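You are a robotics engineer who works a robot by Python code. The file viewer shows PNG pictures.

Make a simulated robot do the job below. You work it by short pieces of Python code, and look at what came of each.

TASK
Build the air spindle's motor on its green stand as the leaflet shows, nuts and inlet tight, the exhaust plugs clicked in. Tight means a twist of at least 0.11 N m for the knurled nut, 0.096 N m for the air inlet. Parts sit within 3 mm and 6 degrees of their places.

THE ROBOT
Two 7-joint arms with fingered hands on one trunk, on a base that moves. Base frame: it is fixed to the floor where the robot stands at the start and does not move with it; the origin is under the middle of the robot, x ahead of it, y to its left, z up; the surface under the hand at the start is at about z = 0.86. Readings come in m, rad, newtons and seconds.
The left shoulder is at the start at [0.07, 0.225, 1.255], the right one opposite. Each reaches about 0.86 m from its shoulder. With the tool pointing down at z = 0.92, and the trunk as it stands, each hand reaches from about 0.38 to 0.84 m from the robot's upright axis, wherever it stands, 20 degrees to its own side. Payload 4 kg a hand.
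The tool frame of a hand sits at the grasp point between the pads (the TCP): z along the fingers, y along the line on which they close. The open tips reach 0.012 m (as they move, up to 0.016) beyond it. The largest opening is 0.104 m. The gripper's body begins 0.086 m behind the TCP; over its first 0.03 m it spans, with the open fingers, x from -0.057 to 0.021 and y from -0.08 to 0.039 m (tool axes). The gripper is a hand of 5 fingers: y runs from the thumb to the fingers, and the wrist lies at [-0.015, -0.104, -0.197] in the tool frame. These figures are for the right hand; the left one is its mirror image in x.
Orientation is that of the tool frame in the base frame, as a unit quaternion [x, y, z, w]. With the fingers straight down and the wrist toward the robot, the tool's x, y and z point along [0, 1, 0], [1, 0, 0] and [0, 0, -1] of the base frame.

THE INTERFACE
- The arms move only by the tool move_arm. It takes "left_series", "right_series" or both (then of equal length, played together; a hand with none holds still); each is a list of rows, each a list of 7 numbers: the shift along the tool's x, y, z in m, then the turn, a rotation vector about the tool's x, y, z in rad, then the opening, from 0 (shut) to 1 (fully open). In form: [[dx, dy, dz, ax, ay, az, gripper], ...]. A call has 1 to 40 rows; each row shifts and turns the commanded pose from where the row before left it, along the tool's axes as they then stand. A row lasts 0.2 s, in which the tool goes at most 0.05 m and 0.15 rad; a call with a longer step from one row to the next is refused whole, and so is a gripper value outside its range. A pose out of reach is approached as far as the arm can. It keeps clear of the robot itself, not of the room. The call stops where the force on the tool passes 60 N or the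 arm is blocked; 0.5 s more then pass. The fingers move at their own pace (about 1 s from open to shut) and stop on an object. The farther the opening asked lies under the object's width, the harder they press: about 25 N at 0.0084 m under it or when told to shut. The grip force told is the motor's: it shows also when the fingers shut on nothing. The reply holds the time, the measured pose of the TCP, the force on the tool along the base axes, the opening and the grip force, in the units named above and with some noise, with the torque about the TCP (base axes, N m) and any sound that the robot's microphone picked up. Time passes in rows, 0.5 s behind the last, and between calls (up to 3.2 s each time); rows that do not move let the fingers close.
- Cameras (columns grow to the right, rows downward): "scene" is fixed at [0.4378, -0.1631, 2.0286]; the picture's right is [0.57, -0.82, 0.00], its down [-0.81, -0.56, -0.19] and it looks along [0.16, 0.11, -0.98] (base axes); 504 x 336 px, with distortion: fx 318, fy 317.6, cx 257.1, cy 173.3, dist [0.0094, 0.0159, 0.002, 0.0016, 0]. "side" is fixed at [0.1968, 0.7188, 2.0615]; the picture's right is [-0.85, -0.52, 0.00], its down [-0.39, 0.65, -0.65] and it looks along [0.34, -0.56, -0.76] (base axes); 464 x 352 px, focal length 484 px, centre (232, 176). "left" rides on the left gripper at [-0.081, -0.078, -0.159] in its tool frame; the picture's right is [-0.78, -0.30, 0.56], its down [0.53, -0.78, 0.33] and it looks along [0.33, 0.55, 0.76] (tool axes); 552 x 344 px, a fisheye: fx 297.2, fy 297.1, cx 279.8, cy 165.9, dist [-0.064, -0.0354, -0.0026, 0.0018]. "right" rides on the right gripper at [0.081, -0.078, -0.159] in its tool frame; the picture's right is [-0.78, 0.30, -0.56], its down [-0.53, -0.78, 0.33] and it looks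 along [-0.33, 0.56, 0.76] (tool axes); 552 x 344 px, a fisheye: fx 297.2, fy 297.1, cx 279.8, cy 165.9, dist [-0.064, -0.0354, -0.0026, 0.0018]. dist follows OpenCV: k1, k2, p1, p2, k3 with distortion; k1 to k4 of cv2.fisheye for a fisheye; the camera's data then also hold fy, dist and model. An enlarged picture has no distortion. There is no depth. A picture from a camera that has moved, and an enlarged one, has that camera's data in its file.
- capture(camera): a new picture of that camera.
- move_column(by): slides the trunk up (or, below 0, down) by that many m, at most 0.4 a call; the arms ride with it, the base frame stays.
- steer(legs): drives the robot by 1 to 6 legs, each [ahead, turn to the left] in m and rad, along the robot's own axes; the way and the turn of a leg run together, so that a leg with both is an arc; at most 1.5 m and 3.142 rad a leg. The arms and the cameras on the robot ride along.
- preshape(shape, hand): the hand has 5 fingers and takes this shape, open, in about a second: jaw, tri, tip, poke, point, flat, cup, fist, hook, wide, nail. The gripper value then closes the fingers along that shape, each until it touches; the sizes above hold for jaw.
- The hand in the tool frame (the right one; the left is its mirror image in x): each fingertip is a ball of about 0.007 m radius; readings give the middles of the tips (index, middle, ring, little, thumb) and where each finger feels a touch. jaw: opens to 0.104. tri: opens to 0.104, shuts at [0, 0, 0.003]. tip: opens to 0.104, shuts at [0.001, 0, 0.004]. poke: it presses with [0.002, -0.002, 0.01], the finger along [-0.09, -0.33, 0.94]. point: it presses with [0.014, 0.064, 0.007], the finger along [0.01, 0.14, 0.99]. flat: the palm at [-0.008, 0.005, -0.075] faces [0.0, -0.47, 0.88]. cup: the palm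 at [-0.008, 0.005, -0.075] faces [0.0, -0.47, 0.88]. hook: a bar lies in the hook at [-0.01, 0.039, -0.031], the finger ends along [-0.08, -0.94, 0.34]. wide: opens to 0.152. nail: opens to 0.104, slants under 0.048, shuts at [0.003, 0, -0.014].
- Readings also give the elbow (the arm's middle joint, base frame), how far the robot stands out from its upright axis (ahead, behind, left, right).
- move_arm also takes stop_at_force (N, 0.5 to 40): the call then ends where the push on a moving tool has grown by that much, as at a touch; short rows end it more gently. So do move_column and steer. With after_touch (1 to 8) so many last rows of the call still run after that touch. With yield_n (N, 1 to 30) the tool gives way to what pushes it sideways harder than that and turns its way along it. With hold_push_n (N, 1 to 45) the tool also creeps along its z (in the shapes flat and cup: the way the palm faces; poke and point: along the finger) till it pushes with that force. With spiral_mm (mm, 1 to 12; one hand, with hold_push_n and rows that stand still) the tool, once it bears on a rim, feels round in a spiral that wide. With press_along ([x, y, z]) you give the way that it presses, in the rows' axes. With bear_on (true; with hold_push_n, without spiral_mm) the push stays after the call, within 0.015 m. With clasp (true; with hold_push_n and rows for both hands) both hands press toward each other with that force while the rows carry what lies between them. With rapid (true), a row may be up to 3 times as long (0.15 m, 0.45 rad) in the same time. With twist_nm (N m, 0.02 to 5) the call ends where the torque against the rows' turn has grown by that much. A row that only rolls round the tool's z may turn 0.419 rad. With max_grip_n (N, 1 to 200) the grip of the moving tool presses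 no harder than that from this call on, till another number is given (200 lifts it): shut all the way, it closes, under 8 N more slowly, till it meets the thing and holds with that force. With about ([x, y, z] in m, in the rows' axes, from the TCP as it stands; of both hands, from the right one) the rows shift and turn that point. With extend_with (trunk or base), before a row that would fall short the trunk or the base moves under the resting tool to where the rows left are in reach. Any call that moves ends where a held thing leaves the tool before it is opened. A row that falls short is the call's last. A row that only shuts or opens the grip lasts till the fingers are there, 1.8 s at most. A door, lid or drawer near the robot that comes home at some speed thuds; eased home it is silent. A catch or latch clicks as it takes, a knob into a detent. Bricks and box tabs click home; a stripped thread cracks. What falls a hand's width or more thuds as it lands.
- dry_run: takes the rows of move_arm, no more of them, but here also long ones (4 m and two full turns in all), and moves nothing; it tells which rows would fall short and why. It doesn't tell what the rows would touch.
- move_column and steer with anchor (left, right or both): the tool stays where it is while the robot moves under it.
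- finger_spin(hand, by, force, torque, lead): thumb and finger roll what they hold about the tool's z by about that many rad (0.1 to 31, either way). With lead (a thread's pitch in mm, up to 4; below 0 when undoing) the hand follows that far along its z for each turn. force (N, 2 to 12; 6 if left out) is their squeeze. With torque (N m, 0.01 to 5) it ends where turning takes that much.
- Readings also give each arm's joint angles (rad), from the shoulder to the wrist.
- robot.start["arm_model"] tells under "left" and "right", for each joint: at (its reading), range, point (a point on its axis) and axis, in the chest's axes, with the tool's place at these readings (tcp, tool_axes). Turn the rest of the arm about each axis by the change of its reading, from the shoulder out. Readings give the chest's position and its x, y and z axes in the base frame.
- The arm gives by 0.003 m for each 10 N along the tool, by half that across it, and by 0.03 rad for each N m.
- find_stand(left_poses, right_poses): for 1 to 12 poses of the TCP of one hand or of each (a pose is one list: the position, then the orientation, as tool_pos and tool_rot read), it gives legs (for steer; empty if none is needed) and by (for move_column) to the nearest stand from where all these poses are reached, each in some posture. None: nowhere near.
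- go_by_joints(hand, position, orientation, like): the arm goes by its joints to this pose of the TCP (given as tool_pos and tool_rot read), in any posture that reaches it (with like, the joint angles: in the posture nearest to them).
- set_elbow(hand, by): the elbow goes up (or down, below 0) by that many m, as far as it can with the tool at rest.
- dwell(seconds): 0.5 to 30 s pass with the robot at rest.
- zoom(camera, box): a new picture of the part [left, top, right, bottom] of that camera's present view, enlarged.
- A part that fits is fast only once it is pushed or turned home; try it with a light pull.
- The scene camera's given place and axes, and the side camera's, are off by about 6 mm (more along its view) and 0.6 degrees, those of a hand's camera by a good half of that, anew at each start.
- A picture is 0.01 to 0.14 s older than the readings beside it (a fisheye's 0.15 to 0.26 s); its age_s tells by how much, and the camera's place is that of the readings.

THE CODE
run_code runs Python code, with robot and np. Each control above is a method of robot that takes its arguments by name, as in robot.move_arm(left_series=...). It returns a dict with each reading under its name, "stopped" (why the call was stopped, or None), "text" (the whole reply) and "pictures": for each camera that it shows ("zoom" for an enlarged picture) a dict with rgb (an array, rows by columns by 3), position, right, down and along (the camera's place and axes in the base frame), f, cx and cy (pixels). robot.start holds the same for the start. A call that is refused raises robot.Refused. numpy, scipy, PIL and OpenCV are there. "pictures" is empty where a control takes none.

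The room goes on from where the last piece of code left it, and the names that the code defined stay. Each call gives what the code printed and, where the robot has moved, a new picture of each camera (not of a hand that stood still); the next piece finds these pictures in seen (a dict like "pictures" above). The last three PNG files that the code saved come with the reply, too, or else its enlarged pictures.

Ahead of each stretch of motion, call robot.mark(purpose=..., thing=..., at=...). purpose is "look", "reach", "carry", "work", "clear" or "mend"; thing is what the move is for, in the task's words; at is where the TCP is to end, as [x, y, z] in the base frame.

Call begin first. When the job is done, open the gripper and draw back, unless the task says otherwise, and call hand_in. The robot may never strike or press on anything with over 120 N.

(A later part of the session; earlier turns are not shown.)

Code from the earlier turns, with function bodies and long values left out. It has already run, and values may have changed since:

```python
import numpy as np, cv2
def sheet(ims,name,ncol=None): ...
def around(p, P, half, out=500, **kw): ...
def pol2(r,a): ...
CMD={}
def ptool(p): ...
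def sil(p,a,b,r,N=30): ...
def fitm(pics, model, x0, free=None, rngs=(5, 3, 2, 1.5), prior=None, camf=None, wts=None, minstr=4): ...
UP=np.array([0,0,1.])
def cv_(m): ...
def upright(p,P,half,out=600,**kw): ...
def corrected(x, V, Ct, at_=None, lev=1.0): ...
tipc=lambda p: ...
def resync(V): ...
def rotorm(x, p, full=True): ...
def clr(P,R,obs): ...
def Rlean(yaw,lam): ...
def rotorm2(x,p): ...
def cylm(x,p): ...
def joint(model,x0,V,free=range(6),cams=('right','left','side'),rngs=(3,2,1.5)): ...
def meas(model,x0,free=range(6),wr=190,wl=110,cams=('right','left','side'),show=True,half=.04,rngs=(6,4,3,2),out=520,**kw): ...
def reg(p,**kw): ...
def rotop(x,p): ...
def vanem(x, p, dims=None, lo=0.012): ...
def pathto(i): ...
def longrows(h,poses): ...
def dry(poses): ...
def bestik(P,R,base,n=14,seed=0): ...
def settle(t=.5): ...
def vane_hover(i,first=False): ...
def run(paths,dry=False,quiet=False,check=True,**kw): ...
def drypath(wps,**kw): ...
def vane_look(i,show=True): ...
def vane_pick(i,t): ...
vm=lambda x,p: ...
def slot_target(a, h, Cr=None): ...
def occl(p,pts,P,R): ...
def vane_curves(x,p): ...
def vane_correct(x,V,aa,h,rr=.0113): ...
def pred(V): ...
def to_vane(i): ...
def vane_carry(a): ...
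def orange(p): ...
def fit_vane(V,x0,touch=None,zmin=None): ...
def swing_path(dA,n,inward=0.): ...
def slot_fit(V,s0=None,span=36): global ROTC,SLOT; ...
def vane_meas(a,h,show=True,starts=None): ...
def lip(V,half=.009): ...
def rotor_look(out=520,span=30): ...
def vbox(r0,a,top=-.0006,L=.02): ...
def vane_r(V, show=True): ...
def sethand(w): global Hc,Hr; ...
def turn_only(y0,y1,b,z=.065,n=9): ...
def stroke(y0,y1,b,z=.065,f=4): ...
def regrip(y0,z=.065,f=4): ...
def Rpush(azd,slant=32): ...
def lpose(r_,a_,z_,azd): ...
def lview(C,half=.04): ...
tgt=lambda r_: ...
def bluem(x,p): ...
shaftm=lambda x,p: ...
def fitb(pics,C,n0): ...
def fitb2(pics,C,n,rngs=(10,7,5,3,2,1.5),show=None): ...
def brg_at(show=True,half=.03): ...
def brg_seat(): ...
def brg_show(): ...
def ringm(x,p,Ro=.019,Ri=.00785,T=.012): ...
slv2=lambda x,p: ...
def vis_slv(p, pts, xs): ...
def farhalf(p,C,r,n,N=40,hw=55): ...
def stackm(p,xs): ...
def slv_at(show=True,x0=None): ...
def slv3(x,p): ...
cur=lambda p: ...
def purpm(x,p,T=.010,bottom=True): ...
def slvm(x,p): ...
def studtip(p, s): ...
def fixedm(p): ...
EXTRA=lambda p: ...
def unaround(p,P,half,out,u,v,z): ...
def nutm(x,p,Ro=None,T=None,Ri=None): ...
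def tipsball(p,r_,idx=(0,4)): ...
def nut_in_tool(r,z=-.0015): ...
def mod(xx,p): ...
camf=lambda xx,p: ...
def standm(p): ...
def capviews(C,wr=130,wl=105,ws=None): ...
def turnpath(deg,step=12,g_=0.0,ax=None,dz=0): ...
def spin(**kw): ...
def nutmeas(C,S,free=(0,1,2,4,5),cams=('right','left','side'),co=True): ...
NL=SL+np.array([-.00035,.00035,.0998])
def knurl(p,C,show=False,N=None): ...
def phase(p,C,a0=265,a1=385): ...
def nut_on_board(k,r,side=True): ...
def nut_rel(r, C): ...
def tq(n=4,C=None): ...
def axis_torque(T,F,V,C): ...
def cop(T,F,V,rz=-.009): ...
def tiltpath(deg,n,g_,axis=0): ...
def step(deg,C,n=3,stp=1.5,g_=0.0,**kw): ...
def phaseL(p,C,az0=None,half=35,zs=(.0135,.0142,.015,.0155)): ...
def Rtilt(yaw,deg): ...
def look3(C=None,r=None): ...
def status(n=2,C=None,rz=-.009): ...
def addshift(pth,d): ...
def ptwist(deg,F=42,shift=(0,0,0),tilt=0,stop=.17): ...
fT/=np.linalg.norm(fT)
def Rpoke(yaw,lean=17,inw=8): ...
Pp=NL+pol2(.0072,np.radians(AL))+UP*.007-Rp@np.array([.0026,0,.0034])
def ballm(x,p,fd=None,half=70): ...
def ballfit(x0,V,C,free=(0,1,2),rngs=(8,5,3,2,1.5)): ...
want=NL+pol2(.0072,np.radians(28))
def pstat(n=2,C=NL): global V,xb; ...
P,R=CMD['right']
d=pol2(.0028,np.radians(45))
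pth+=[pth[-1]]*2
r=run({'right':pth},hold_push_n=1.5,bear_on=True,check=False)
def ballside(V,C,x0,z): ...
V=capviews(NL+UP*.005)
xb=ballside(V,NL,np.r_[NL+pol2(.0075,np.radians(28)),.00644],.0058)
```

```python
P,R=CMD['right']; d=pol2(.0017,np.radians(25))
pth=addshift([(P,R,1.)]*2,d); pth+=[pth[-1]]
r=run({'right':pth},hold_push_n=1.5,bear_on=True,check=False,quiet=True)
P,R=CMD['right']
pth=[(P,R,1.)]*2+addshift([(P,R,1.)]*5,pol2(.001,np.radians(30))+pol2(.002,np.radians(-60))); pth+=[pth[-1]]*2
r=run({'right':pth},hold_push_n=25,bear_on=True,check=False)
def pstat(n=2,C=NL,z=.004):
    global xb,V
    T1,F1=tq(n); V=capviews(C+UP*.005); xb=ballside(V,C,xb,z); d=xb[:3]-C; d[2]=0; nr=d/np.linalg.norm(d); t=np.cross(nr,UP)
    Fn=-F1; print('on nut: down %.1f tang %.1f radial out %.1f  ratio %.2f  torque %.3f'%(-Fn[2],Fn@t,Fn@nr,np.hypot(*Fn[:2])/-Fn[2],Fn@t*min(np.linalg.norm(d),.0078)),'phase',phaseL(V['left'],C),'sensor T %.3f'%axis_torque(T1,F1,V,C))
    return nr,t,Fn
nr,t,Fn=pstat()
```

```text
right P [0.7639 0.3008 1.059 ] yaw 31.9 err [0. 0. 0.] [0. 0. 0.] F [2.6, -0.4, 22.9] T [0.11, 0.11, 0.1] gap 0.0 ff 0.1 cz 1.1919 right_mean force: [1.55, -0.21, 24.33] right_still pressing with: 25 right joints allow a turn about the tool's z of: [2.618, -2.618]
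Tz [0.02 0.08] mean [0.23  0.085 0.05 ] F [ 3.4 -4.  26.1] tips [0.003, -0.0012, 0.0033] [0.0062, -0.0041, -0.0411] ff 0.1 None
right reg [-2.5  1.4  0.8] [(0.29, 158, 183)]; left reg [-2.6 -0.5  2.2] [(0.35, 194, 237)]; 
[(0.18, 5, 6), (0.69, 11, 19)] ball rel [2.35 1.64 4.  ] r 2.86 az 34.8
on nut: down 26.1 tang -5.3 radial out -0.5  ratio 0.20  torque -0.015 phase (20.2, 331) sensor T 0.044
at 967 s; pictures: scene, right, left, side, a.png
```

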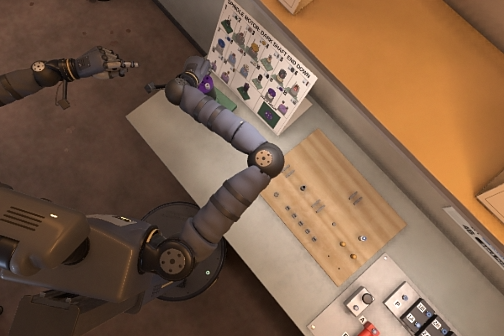

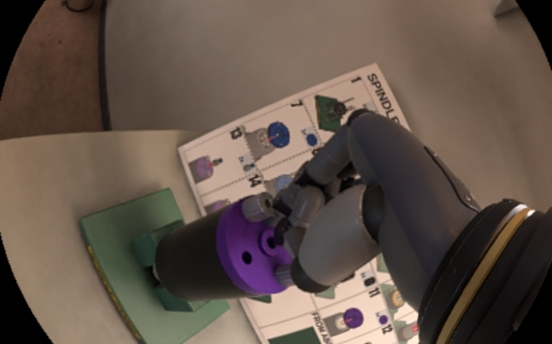

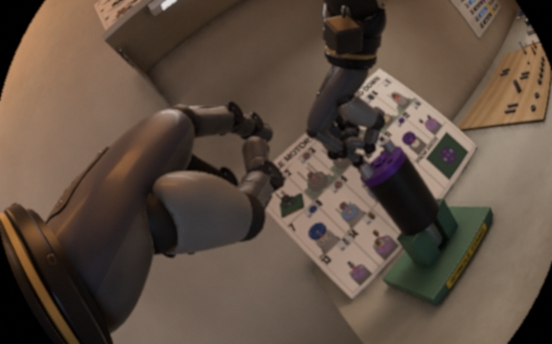

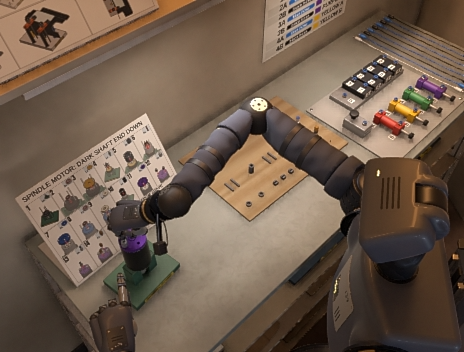

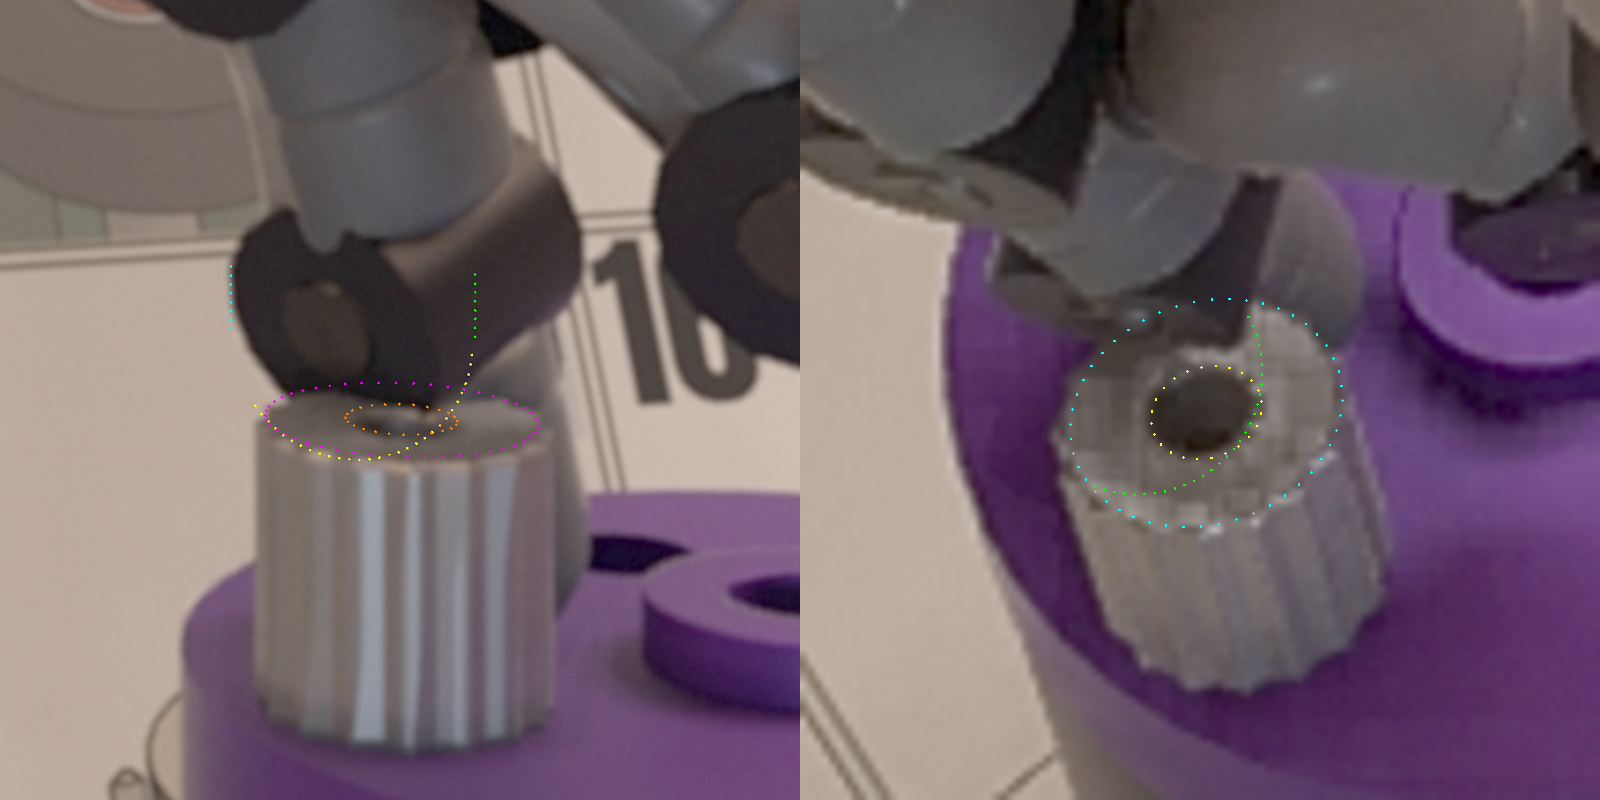

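```python
def kstat(n=2,C=NL):
    global V
    T1,F1=tq(n); V=capviews(C+UP*.002); P,R=ptool(V['right']); rz=C[2]-P[2]
    c=P+np.array([(rz*F1[0]-T1[1])/F1[2],(T1[0]+rz*F1[1])/F1[2],rz]); d=c-C; nr=d/np.linalg.norm(d); t=np.cross(nr,UP); Fn=-F1
    print('TCP rel',np.round((P-C)*1e3,1),'contact',np.round(d[:2]*1e3,1),'down %.1f tang %.1f out %.1f ratio %.2f torque(r8) %.3f'%(-Fn[2],Fn@t,Fn@nr,np.hypot(*Fn[:2])/-Fn[2],Fn@t*.008),'sensor T %.3f'%axis_torque(T1,F1,V,C),'phase',phaseL(V['left'],C))
    sheet([around(V['right'],C,.025,620,gam=.6),upright(V['left'],C,.025,620,gam=.6),around(V['side'],C,.025,620,gam=.6)],'a.png'); return nr,t,Fn
nr,t,Fn=kstat(3)
```

```text
Tz [0.04 0.02 0.03] mean [0.287 0.107 0.03 ] F [ 3.2 -2.7 27.3] tips [0.0014, 0.0006, 0.0034] [0.0059, -0.0026, -0.041] ff 0.1 [[0.0044, 0.0028, 0.0078], None, None, None, None]
right reg [-0.9 -0.2 -0.6] [(0.22, 167, 197)]; left reg [-0.9 -0.5  1.9] [(0.3, 213, 237)]; 
TCP rel [13.3 -8.3 -8.3] contact [10.3  1.4] down 27.3 tang -3.1 out -2.8 ratio 0.15 torque(r8) -0.025 sensor T 0.021 phase (18.8, 286)
at 970 s; pictures: scene, right, side, a.png
```

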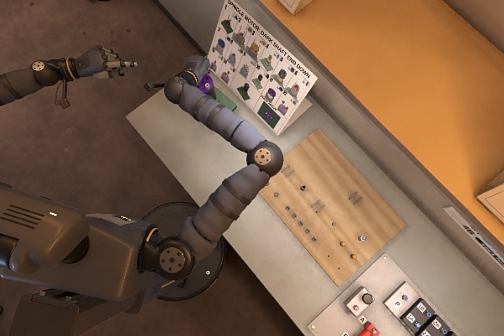

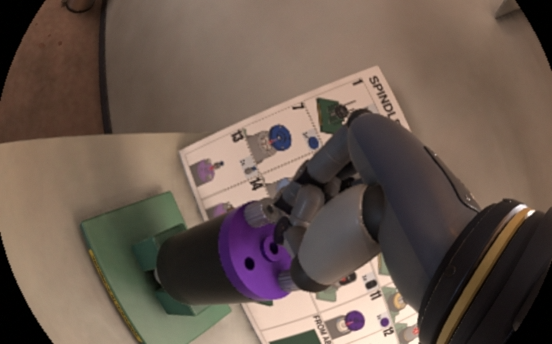

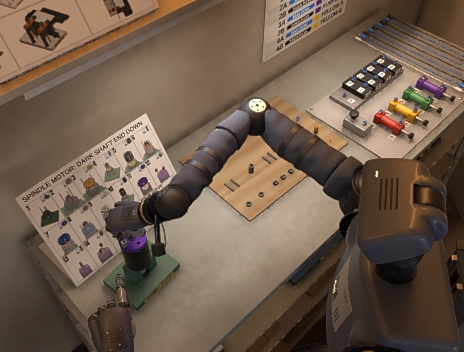

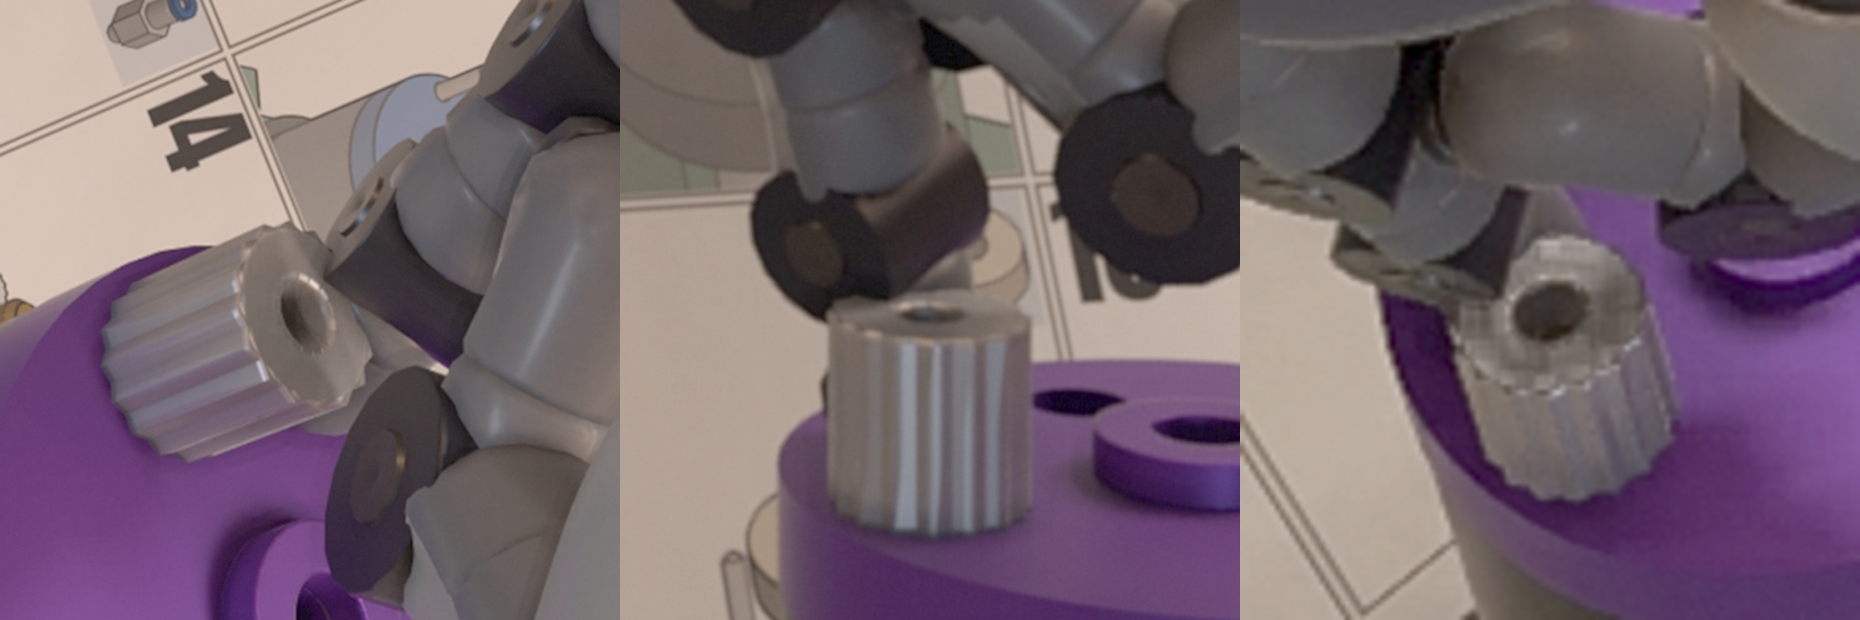

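```python
robot.mark(purpose='mend',thing='left knurled nut',at=[float(v) for v in Pp+UP*.004])
P,R=CMD['right']; fd=R@fT
pth=[(P-fd*.005*(i+1),R,1.) for i in range(3)]; P1=pth[-1][0]
pth+=[(P1+UP*z,R,1.) for z in (.006,.012,.018,.023,.025,.025,.025)]
r=run({'right':pth},check=False)
V=capviews(NL+UP*.008); Pr,Rr=ptool(V['right']); tip=Pr+Rr@np.array(r['right_fingertips'][0]); print((tip-NL)*1e3,r['right_fingertips'][0])
xb=ballfit(np.r_[tip,.00644],V,NL); print(phaseL(V['left'],NL))
```

```text
right P [0.7657 0.3057 1.079 ] yaw 31.9 err [  2.1   0.4 -19.3] [-0.92  0.93 -0.1 ] F [0.6, -0.5, 0.5] T [-0.01, -0.01, 0.02] gap 0.0 ff 0.0 cz 1.1922 right_mean force: [-0.19, 0.37, -0.07] right joints allow a turn about the tool's z of: [2.443, -2.443]
right reg [-1.6  1.  -0.3] [(0.18, 216, 246)]; left reg [-2.9  0.7  0.9] [(0.27, 207, 229)]; 
[13.7666 -1.206   9.0748] [0.0014, 0.0006, 0.0034]
[(0.25, 26, 27), (0.3, 29, 30)] ball rel [13.02 -1.68  9.17] r 13.13 az -7.4 R 6.44
(18.8, 303)
at 972 s; pictures: scene, right, side, a.png
```

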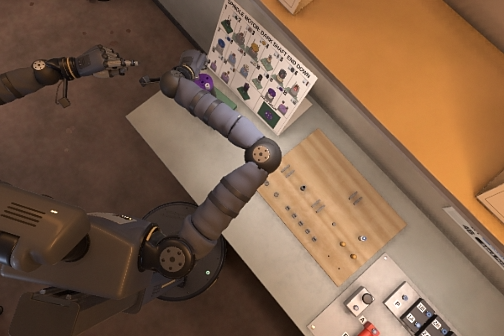

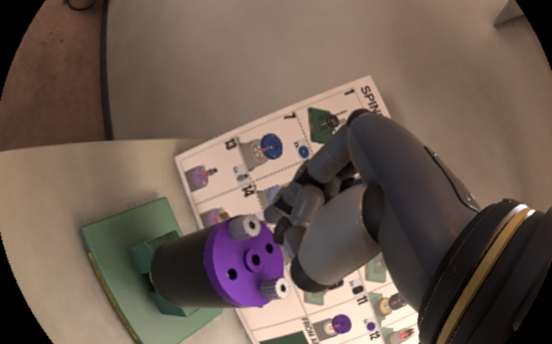

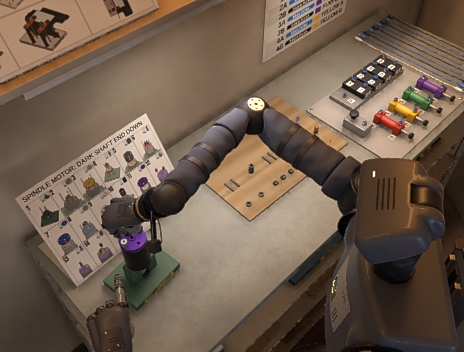

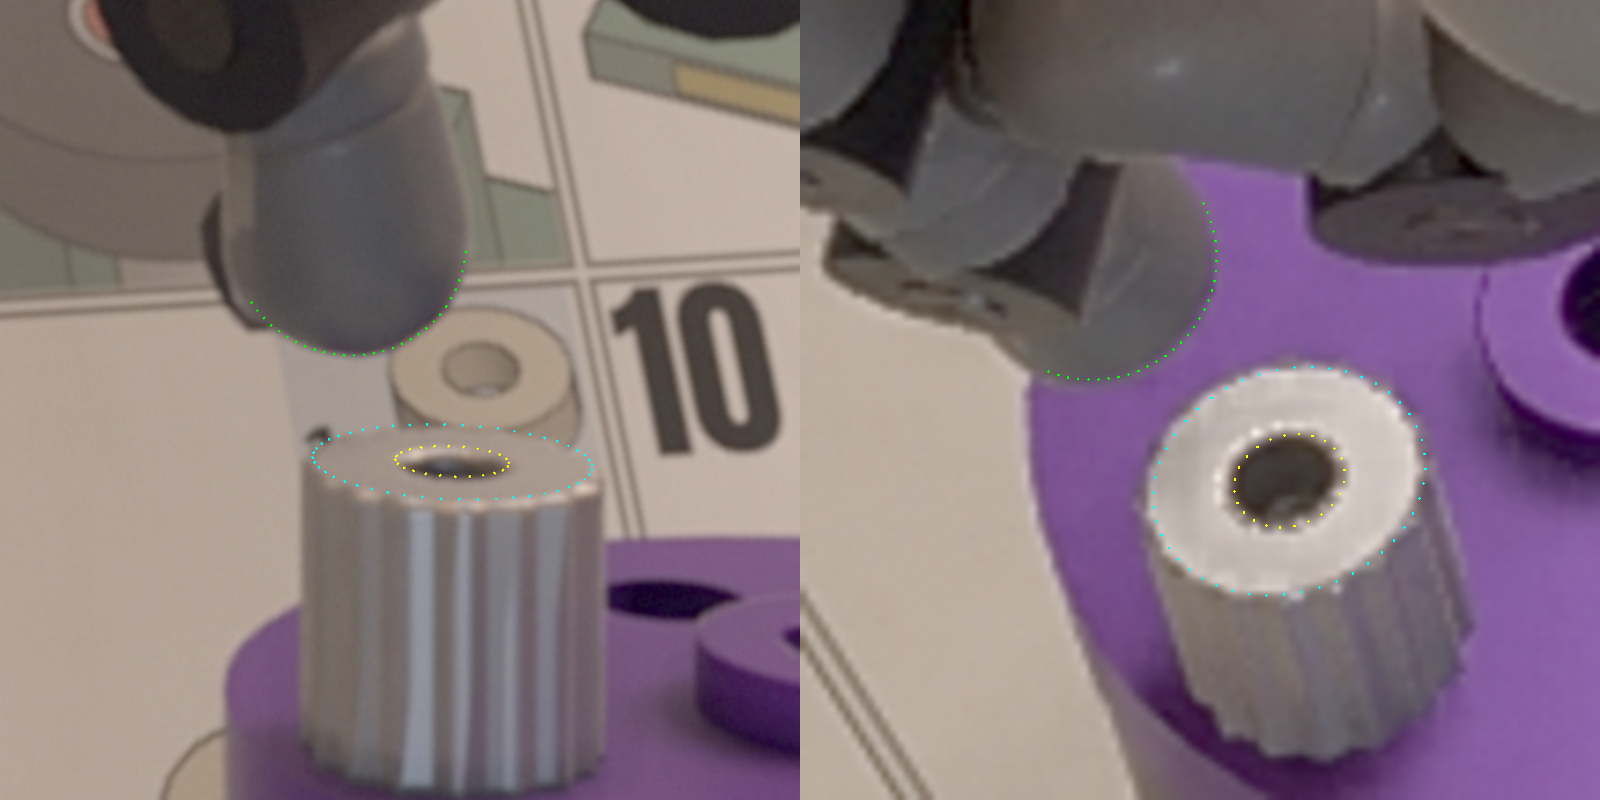

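```python
CMD['right']=(Pr,CMD['right'][1])
P,R=CMD['right']; want=NL+np.array([.0054,.0041,0]); d=want-xb[:3]; d[2]=0
pth=addshift([(P,R,1.)]*4,d); pth+=[pth[-1]]*3
r=run({'right':pth},check=False)
V=capviews(NL+UP*.005); xb=ballfit(np.r_[want+UP*.009,.00644],V,NL); print(r['right_fingertips'][0])
```

```text
right P [0.7579 0.3111 1.0793] yaw 31.9 err [ 1.1 -0.6  2.1] [-0.92  0.93 -0.1 ] F [0.2, -0.4, -0.6] T [0.01, 0.0, 0.02] gap 0.0 ff 0.0 cz 1.1922 right_mean force: [0.08, -0.15, -0.22] right joints allow a turn about the tool's z of: [2.443, -2.443]
right reg [-1.1  0.7 -0.2] [(0.2, 203, 230)]; left reg [-3.   0.5  0.9] [(0.27, 206, 233)]; 
[(0.18, 27, 27), (0.55, 19, 29)] ball rel [5.02 3.86 9.87] r 6.33 az 37.6 R 6.44
[0.0014, 0.0006, 0.0034]
at 973 s; pictures: scene, right, side, a.png
```

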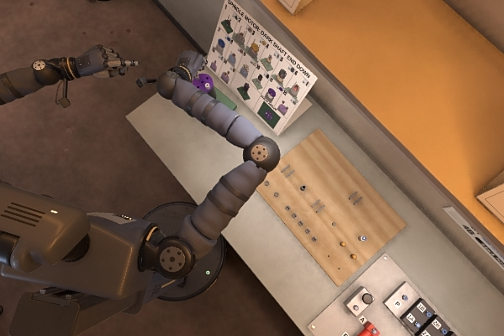

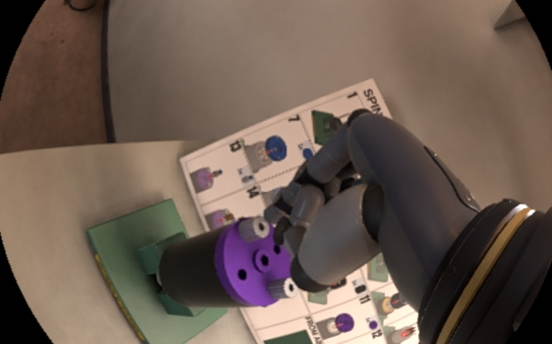

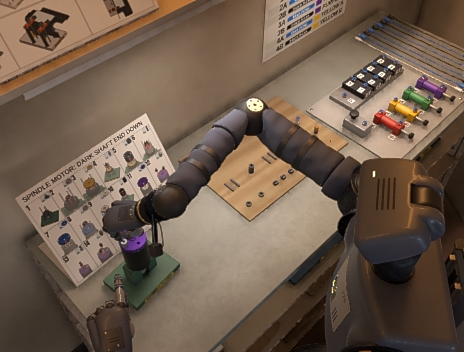

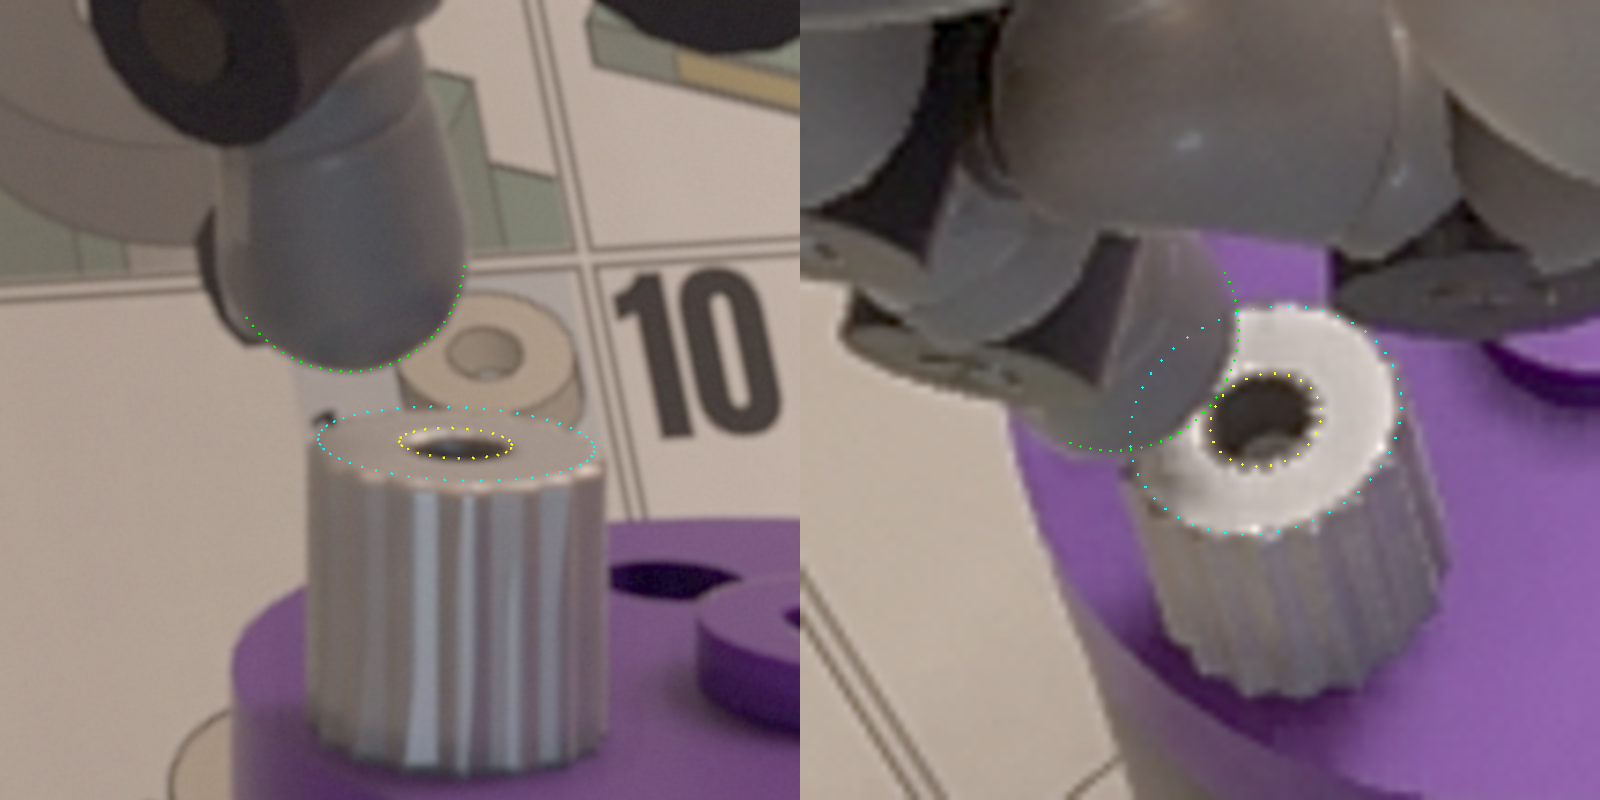

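```python
robot.mark(purpose='work',thing='left knurled nut',at=[float(v) for v in Pp])
P,R=CMD['right']; d=np.array([.0005,.0003,0])
pth=[(P+d-UP*.0009*(i+1),R,1.) for i in range(8)]
r=run({'right':pth},stop_at_force=3,check=False)
P,R=CMD['right']
r=run({'right':[(P,R,1.)]*7},hold_push_n=15,bear_on=True,check=False)
nr,t,Fn=pstat(z=.0045)
```

```text
right P [0.7574 0.3116 1.0742] yaw 31.9 err [0. 0. 0.] [0. 0. 0.] F [-0.5, 0.0, 1.6] T [0.01, 0.01, -0.03] gap 0.0 ff 0.1 cz 1.1922 right_touch: [[0.0028, 0.0006, 0.0089], -, -, -, -] right joints allow a turn about the tool's z of: [2.443, -2.443] stopped in row 8 (right hand): the force on the tool changed by as much as was asked; the commanded pose now lies on the row's line, as far along as the tool got
right P [0.7574 0.3092 1.0721] yaw 32.1 err [0. 0. 0.] [0. 0. 0.] F [-0.2, 1.4, 15.3] T [0.02, -0.02, 0.0] gap 0.0 ff 0.1 cz 1.1923 right_mean force: [-0.12, 1.06, 11.21] right_still pressing with: 15 right_touch: [[0.003, -0.0004, 0.0068], -, -, -, -] right joints allow a turn about the tool's z of: [2.618, -2.618]
Tz [ 0.01 -0.02] mean [ 0.03   0.01  -0.005] F [ 0.6  1.6 14.6] tips [0.0018, -0.0001, 0.0031] [0.0062, -0.0039, -0.0408] ff 0.0 [[0.0026, -0.0001, 0.0076], None, None, None, None]
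right reg [-1.   1.  -0.6] [(0.24, 184, 210)]; left reg [-1.4  0.8  0.9] [(0.27, 203, 233)]; 
[(0.59, 10, 12), (0.23, 24, 25)] ball rel [4.5  3.72 4.5 ] r 5.84 az 39.5
on nut: down 14.6 tang 0.9 radial out -1.5  ratio 0.12  torque 0.005 phase (18.7, 296) sensor T 0.002
at 978 s; pictures: scene, right, side, a.png
```

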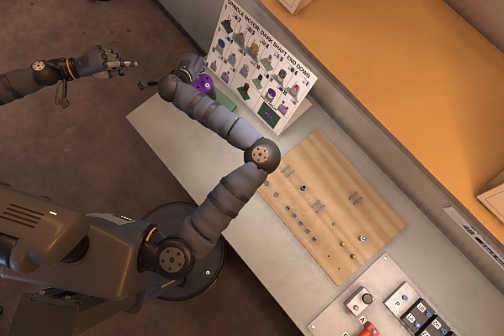

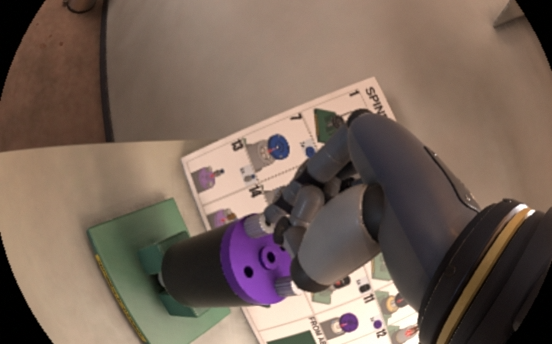

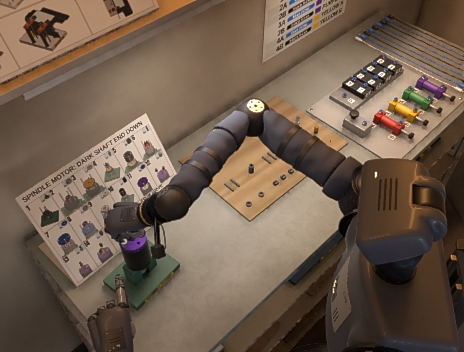

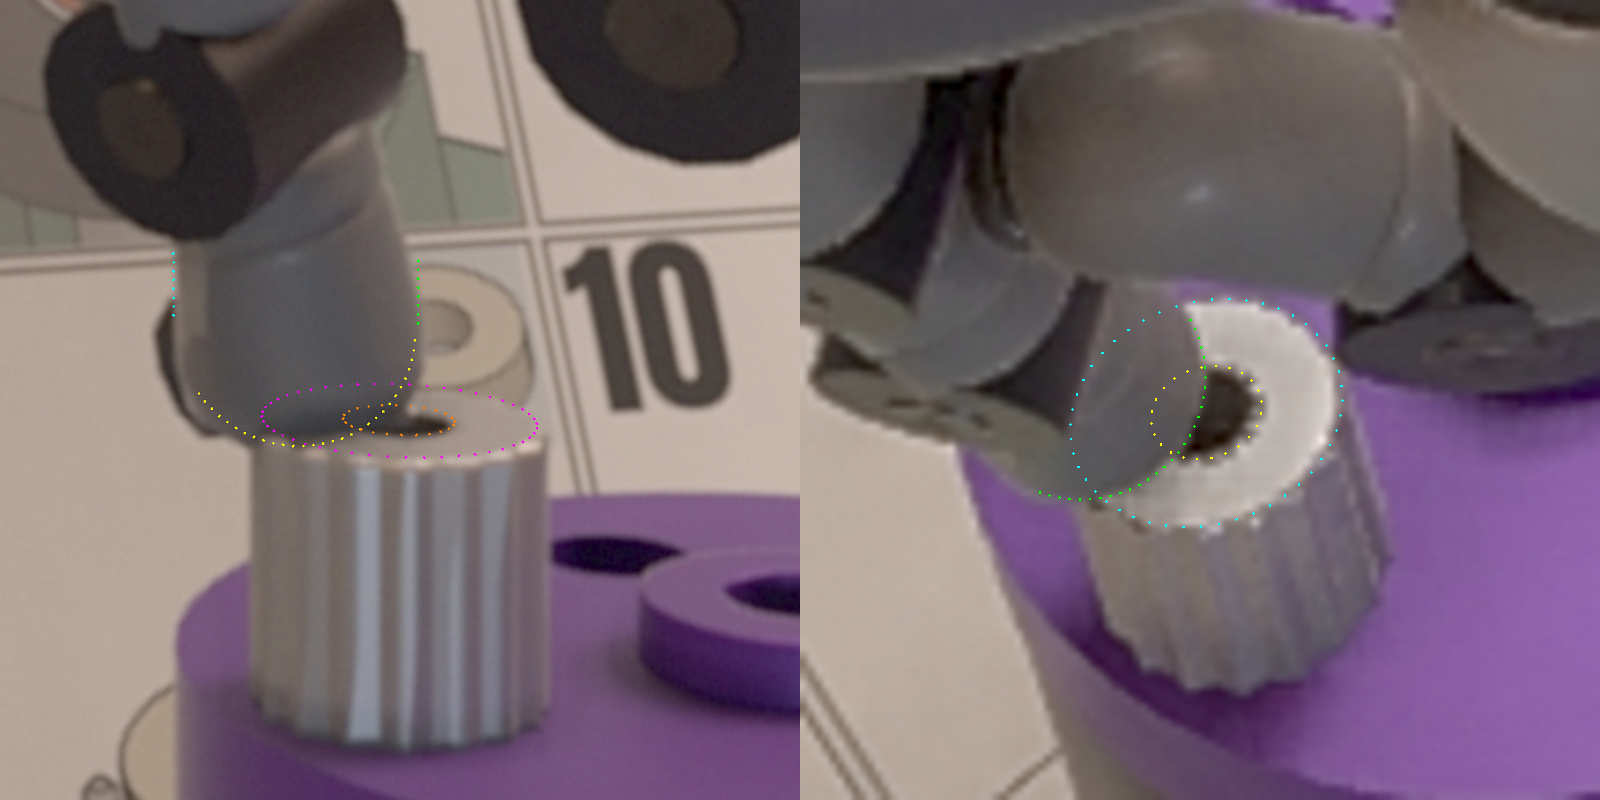

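```python
P,R=CMD['right']
pth=addshift([(P,R,1.)]*8,pol2(.004,np.radians(-56))+pol2(.001,np.radians(34))); pth+=[pth[-1]]*2
r=run({'right':pth},hold_push_n=38,bear_on=True,check=False)
nr,t,Fn=pstat(z=.0035)
```

```text
right P [0.7565 0.3054 1.0714] yaw 32.1 err [0. 0. 0.] [0. 0. 0.] F [0.2, 8.3, 37.3] T [0.12, 0.01, -0.03] gap 0.0 ff 0.0 cz 1.1919 right_mean force: [0.63, 7.92, 37.29] right_still pressing with: 38 right_touch: [[0.0032, -0.001, 0.0068], -, -, -, -] right joints allow a turn about the tool's z of: [2.618, -2.618]
Tz [0.01 0.  ] mean [ 0.14  -0.04   0.005] F [-2.8  6.4 36.4] tips [0.0016, 0.0025, 0.0036] [0.0062, -0.0039, -0.0408] ff 0.1 [[0.0022, 0.0023, 0.0068], None, None, None, None]
right reg [-0.6  0.5  0.4] [(0.25, 173, 200)]; left reg [-2.6 -0.7  0.8] [(0.36, 191, 242)]; 
[(0.24, 11, 13), (0.41, 12, 15)] ball rel [3.16 2.1  3.5 ] r 3.79 az 33.6
on nut: down 36.4 tang 6.9 radial out -1.2  ratio 0.19  torque 0.026 phase (17.9, 285) sensor T 0.023
at 982 s; pictures: scene, right, left, side, a.png
```

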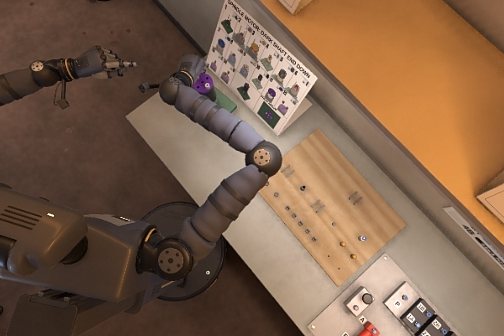

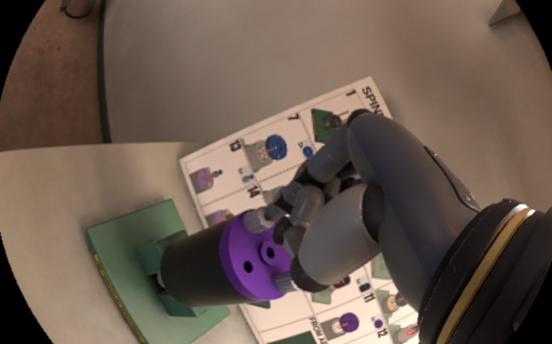

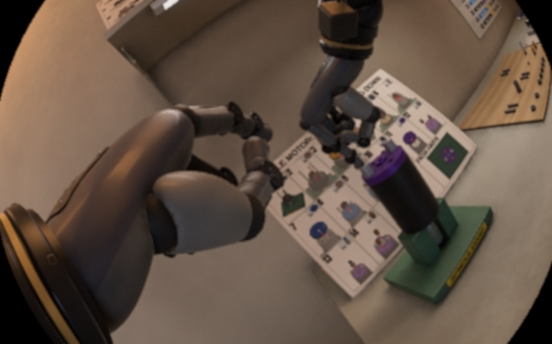

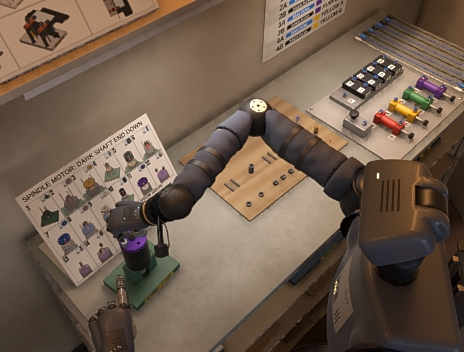

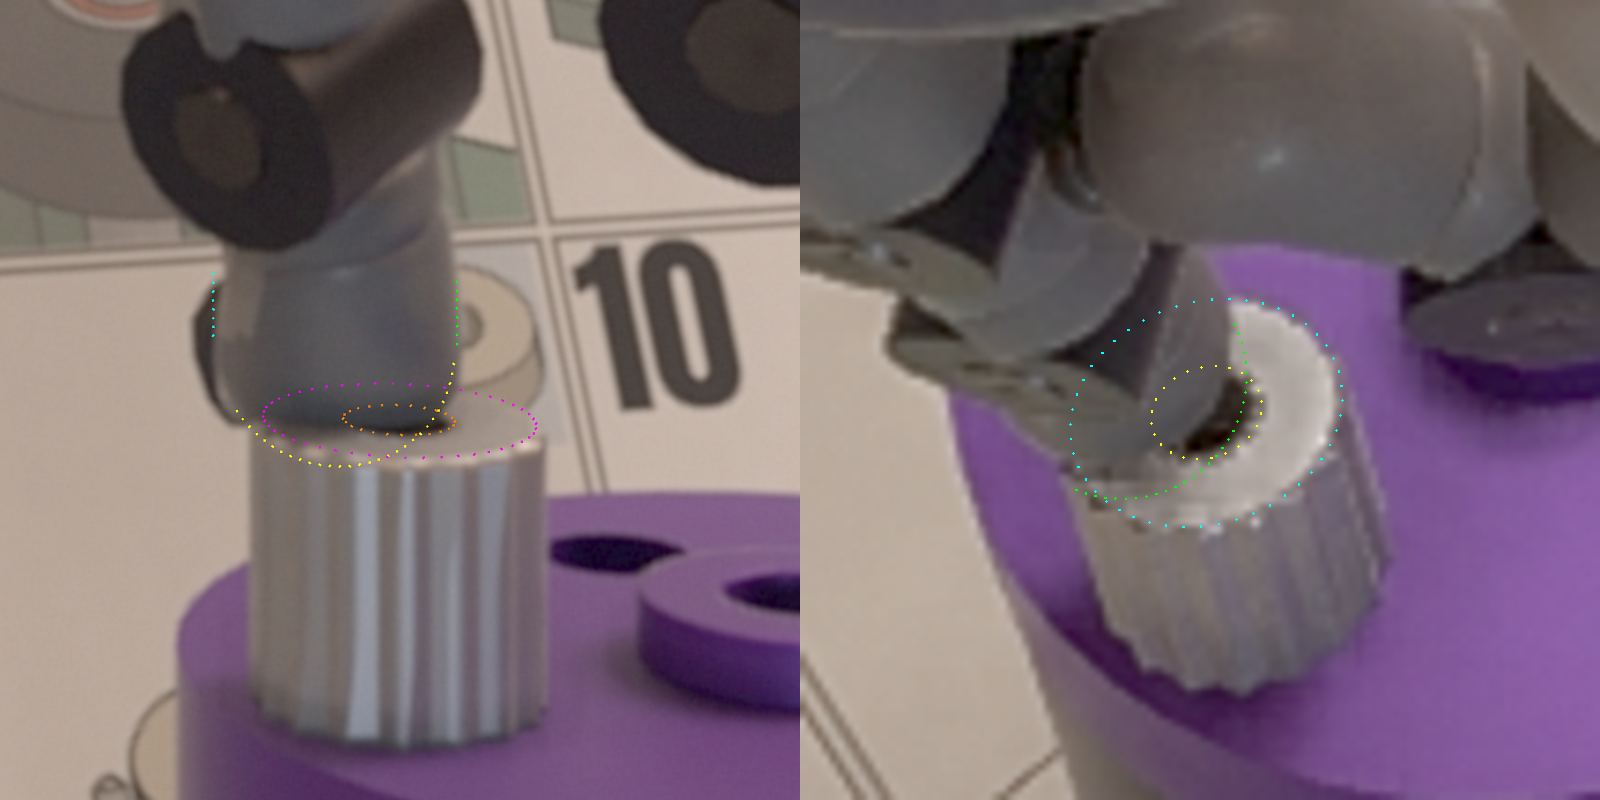

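```python
P,R=CMD['right']
pth=addshift([(P,R,1.)]*5,pol2(.005,np.radians(25))); pth+=[pth[-1]]*2
r=run({'right':pth},hold_push_n=38,bear_on=True,check=False)
xb[:2]=NL[:2]+[.0055,.001]
nr,t,Fn=pstat(z=.0035)
```

```text
right P [0.7584 0.3073 1.0708] yaw 32.2 err [0. 0. 0.] [-0.47  0.13  0.09] F [-6.3, 4.8, 37.8] T [0.14, -0.02, 0.05] gap 0.0 ff 0.0 cz 1.1924 right_mean force: [-5.77, 5.09, 38.17] right_still pressing with: 38 right_touch: [[0.0031, 0.0006, 0.006], -, -, -, -] right joints allow a turn about the tool's z of: [2.618, -2.618]
Tz [0.01 0.07] mean [ 0.15  -0.045  0.04 ] F [-0.6  1.4 25.7] tips [0.0013, 0.0019, 0.0044] [0.0063, -0.0028, -0.0406] ff 0.1 None
right reg [ 2.  -0.6 -1.6] [(0.55, 37, 64)]; left reg [-0.9 -1.   1.8] [(0.33, 209, 239)]; 
[(0.33, 3, 3), (0.29, 14, 19)] ball rel [2.78 0.94 3.5 ] r 2.93 az 18.7
on nut: down 25.7 tang 1.6 radial out 0.1  ratio 0.06  torque 0.005 phase (19.0, 295) sensor T 0.059
at 984 s; pictures: scene, right, side, a.png
```

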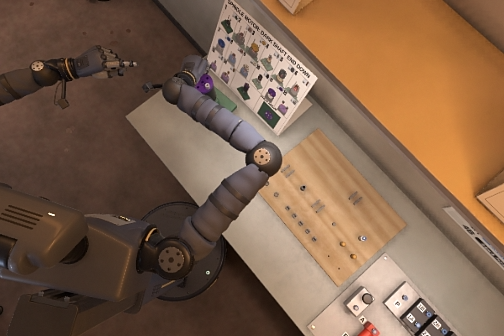

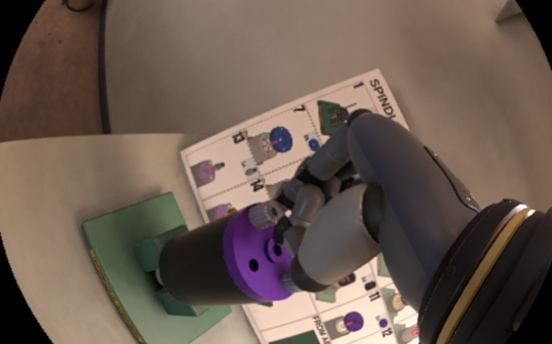

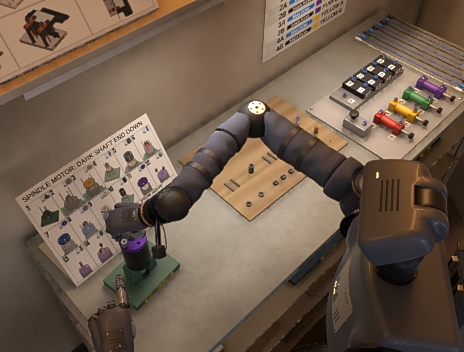

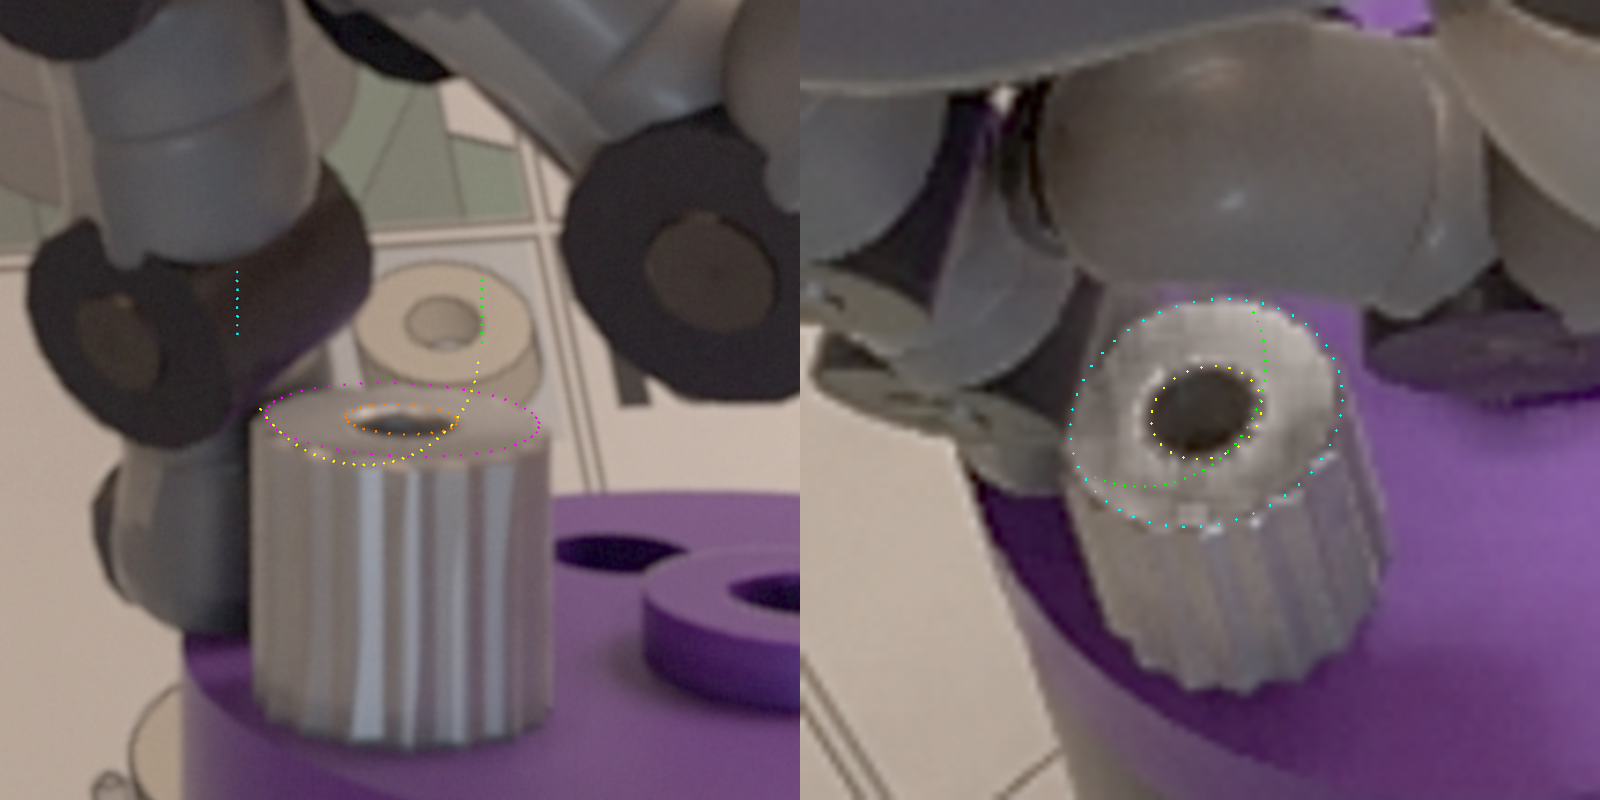

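```python
robot.mark(purpose='mend',thing='left knurled nut',at=[float(v) for v in NL+UP*.035])
P,R=CMD['right']; fd=R@fT
pth=[(P-fd*.006*(i+1),R,1.) for i in range(3)]; P1=pth[-1][0]
pth+=[(P1+UP*z,R,1.) for z in (.007,.014,.021,.028,.034,.038)]
r=run({'right':pth},check=False)
print(r['right_tool_pos'],r['right_force'])
V=capviews(NL+UP*.008); print(ptool(V['right'])[0]-NL, phaseL(V['left'],NL))
```

```text
right P [0.767  0.304  1.0901] yaw 32.0 err [  9.2  -8.5 -35.9] [-1.71  1.64 -0.16] F [-0.1, -1.2, -0.9] T [0.01, -0.02, 0.02] gap 0.0 ff 0.1 cz 1.1919 right joints allow a turn about the tool's z of: [2.443, -2.443]
[0.767, 0.304, 1.0901] [-0.1, -1.2, -0.9]
right reg [ 0.4 -0.9  2.6] [(0.48, 61, 90)]; left reg [-1.1  0.2  0.9] [(0.25, 205, 231)]; 
[ 0.0176 -0.0051  0.0254] (19.0, 281)
at 987 s; pictures: scene, right, left, side, 3798_zoom.png, 3799_zoom.png, 3800_zoom.png
```

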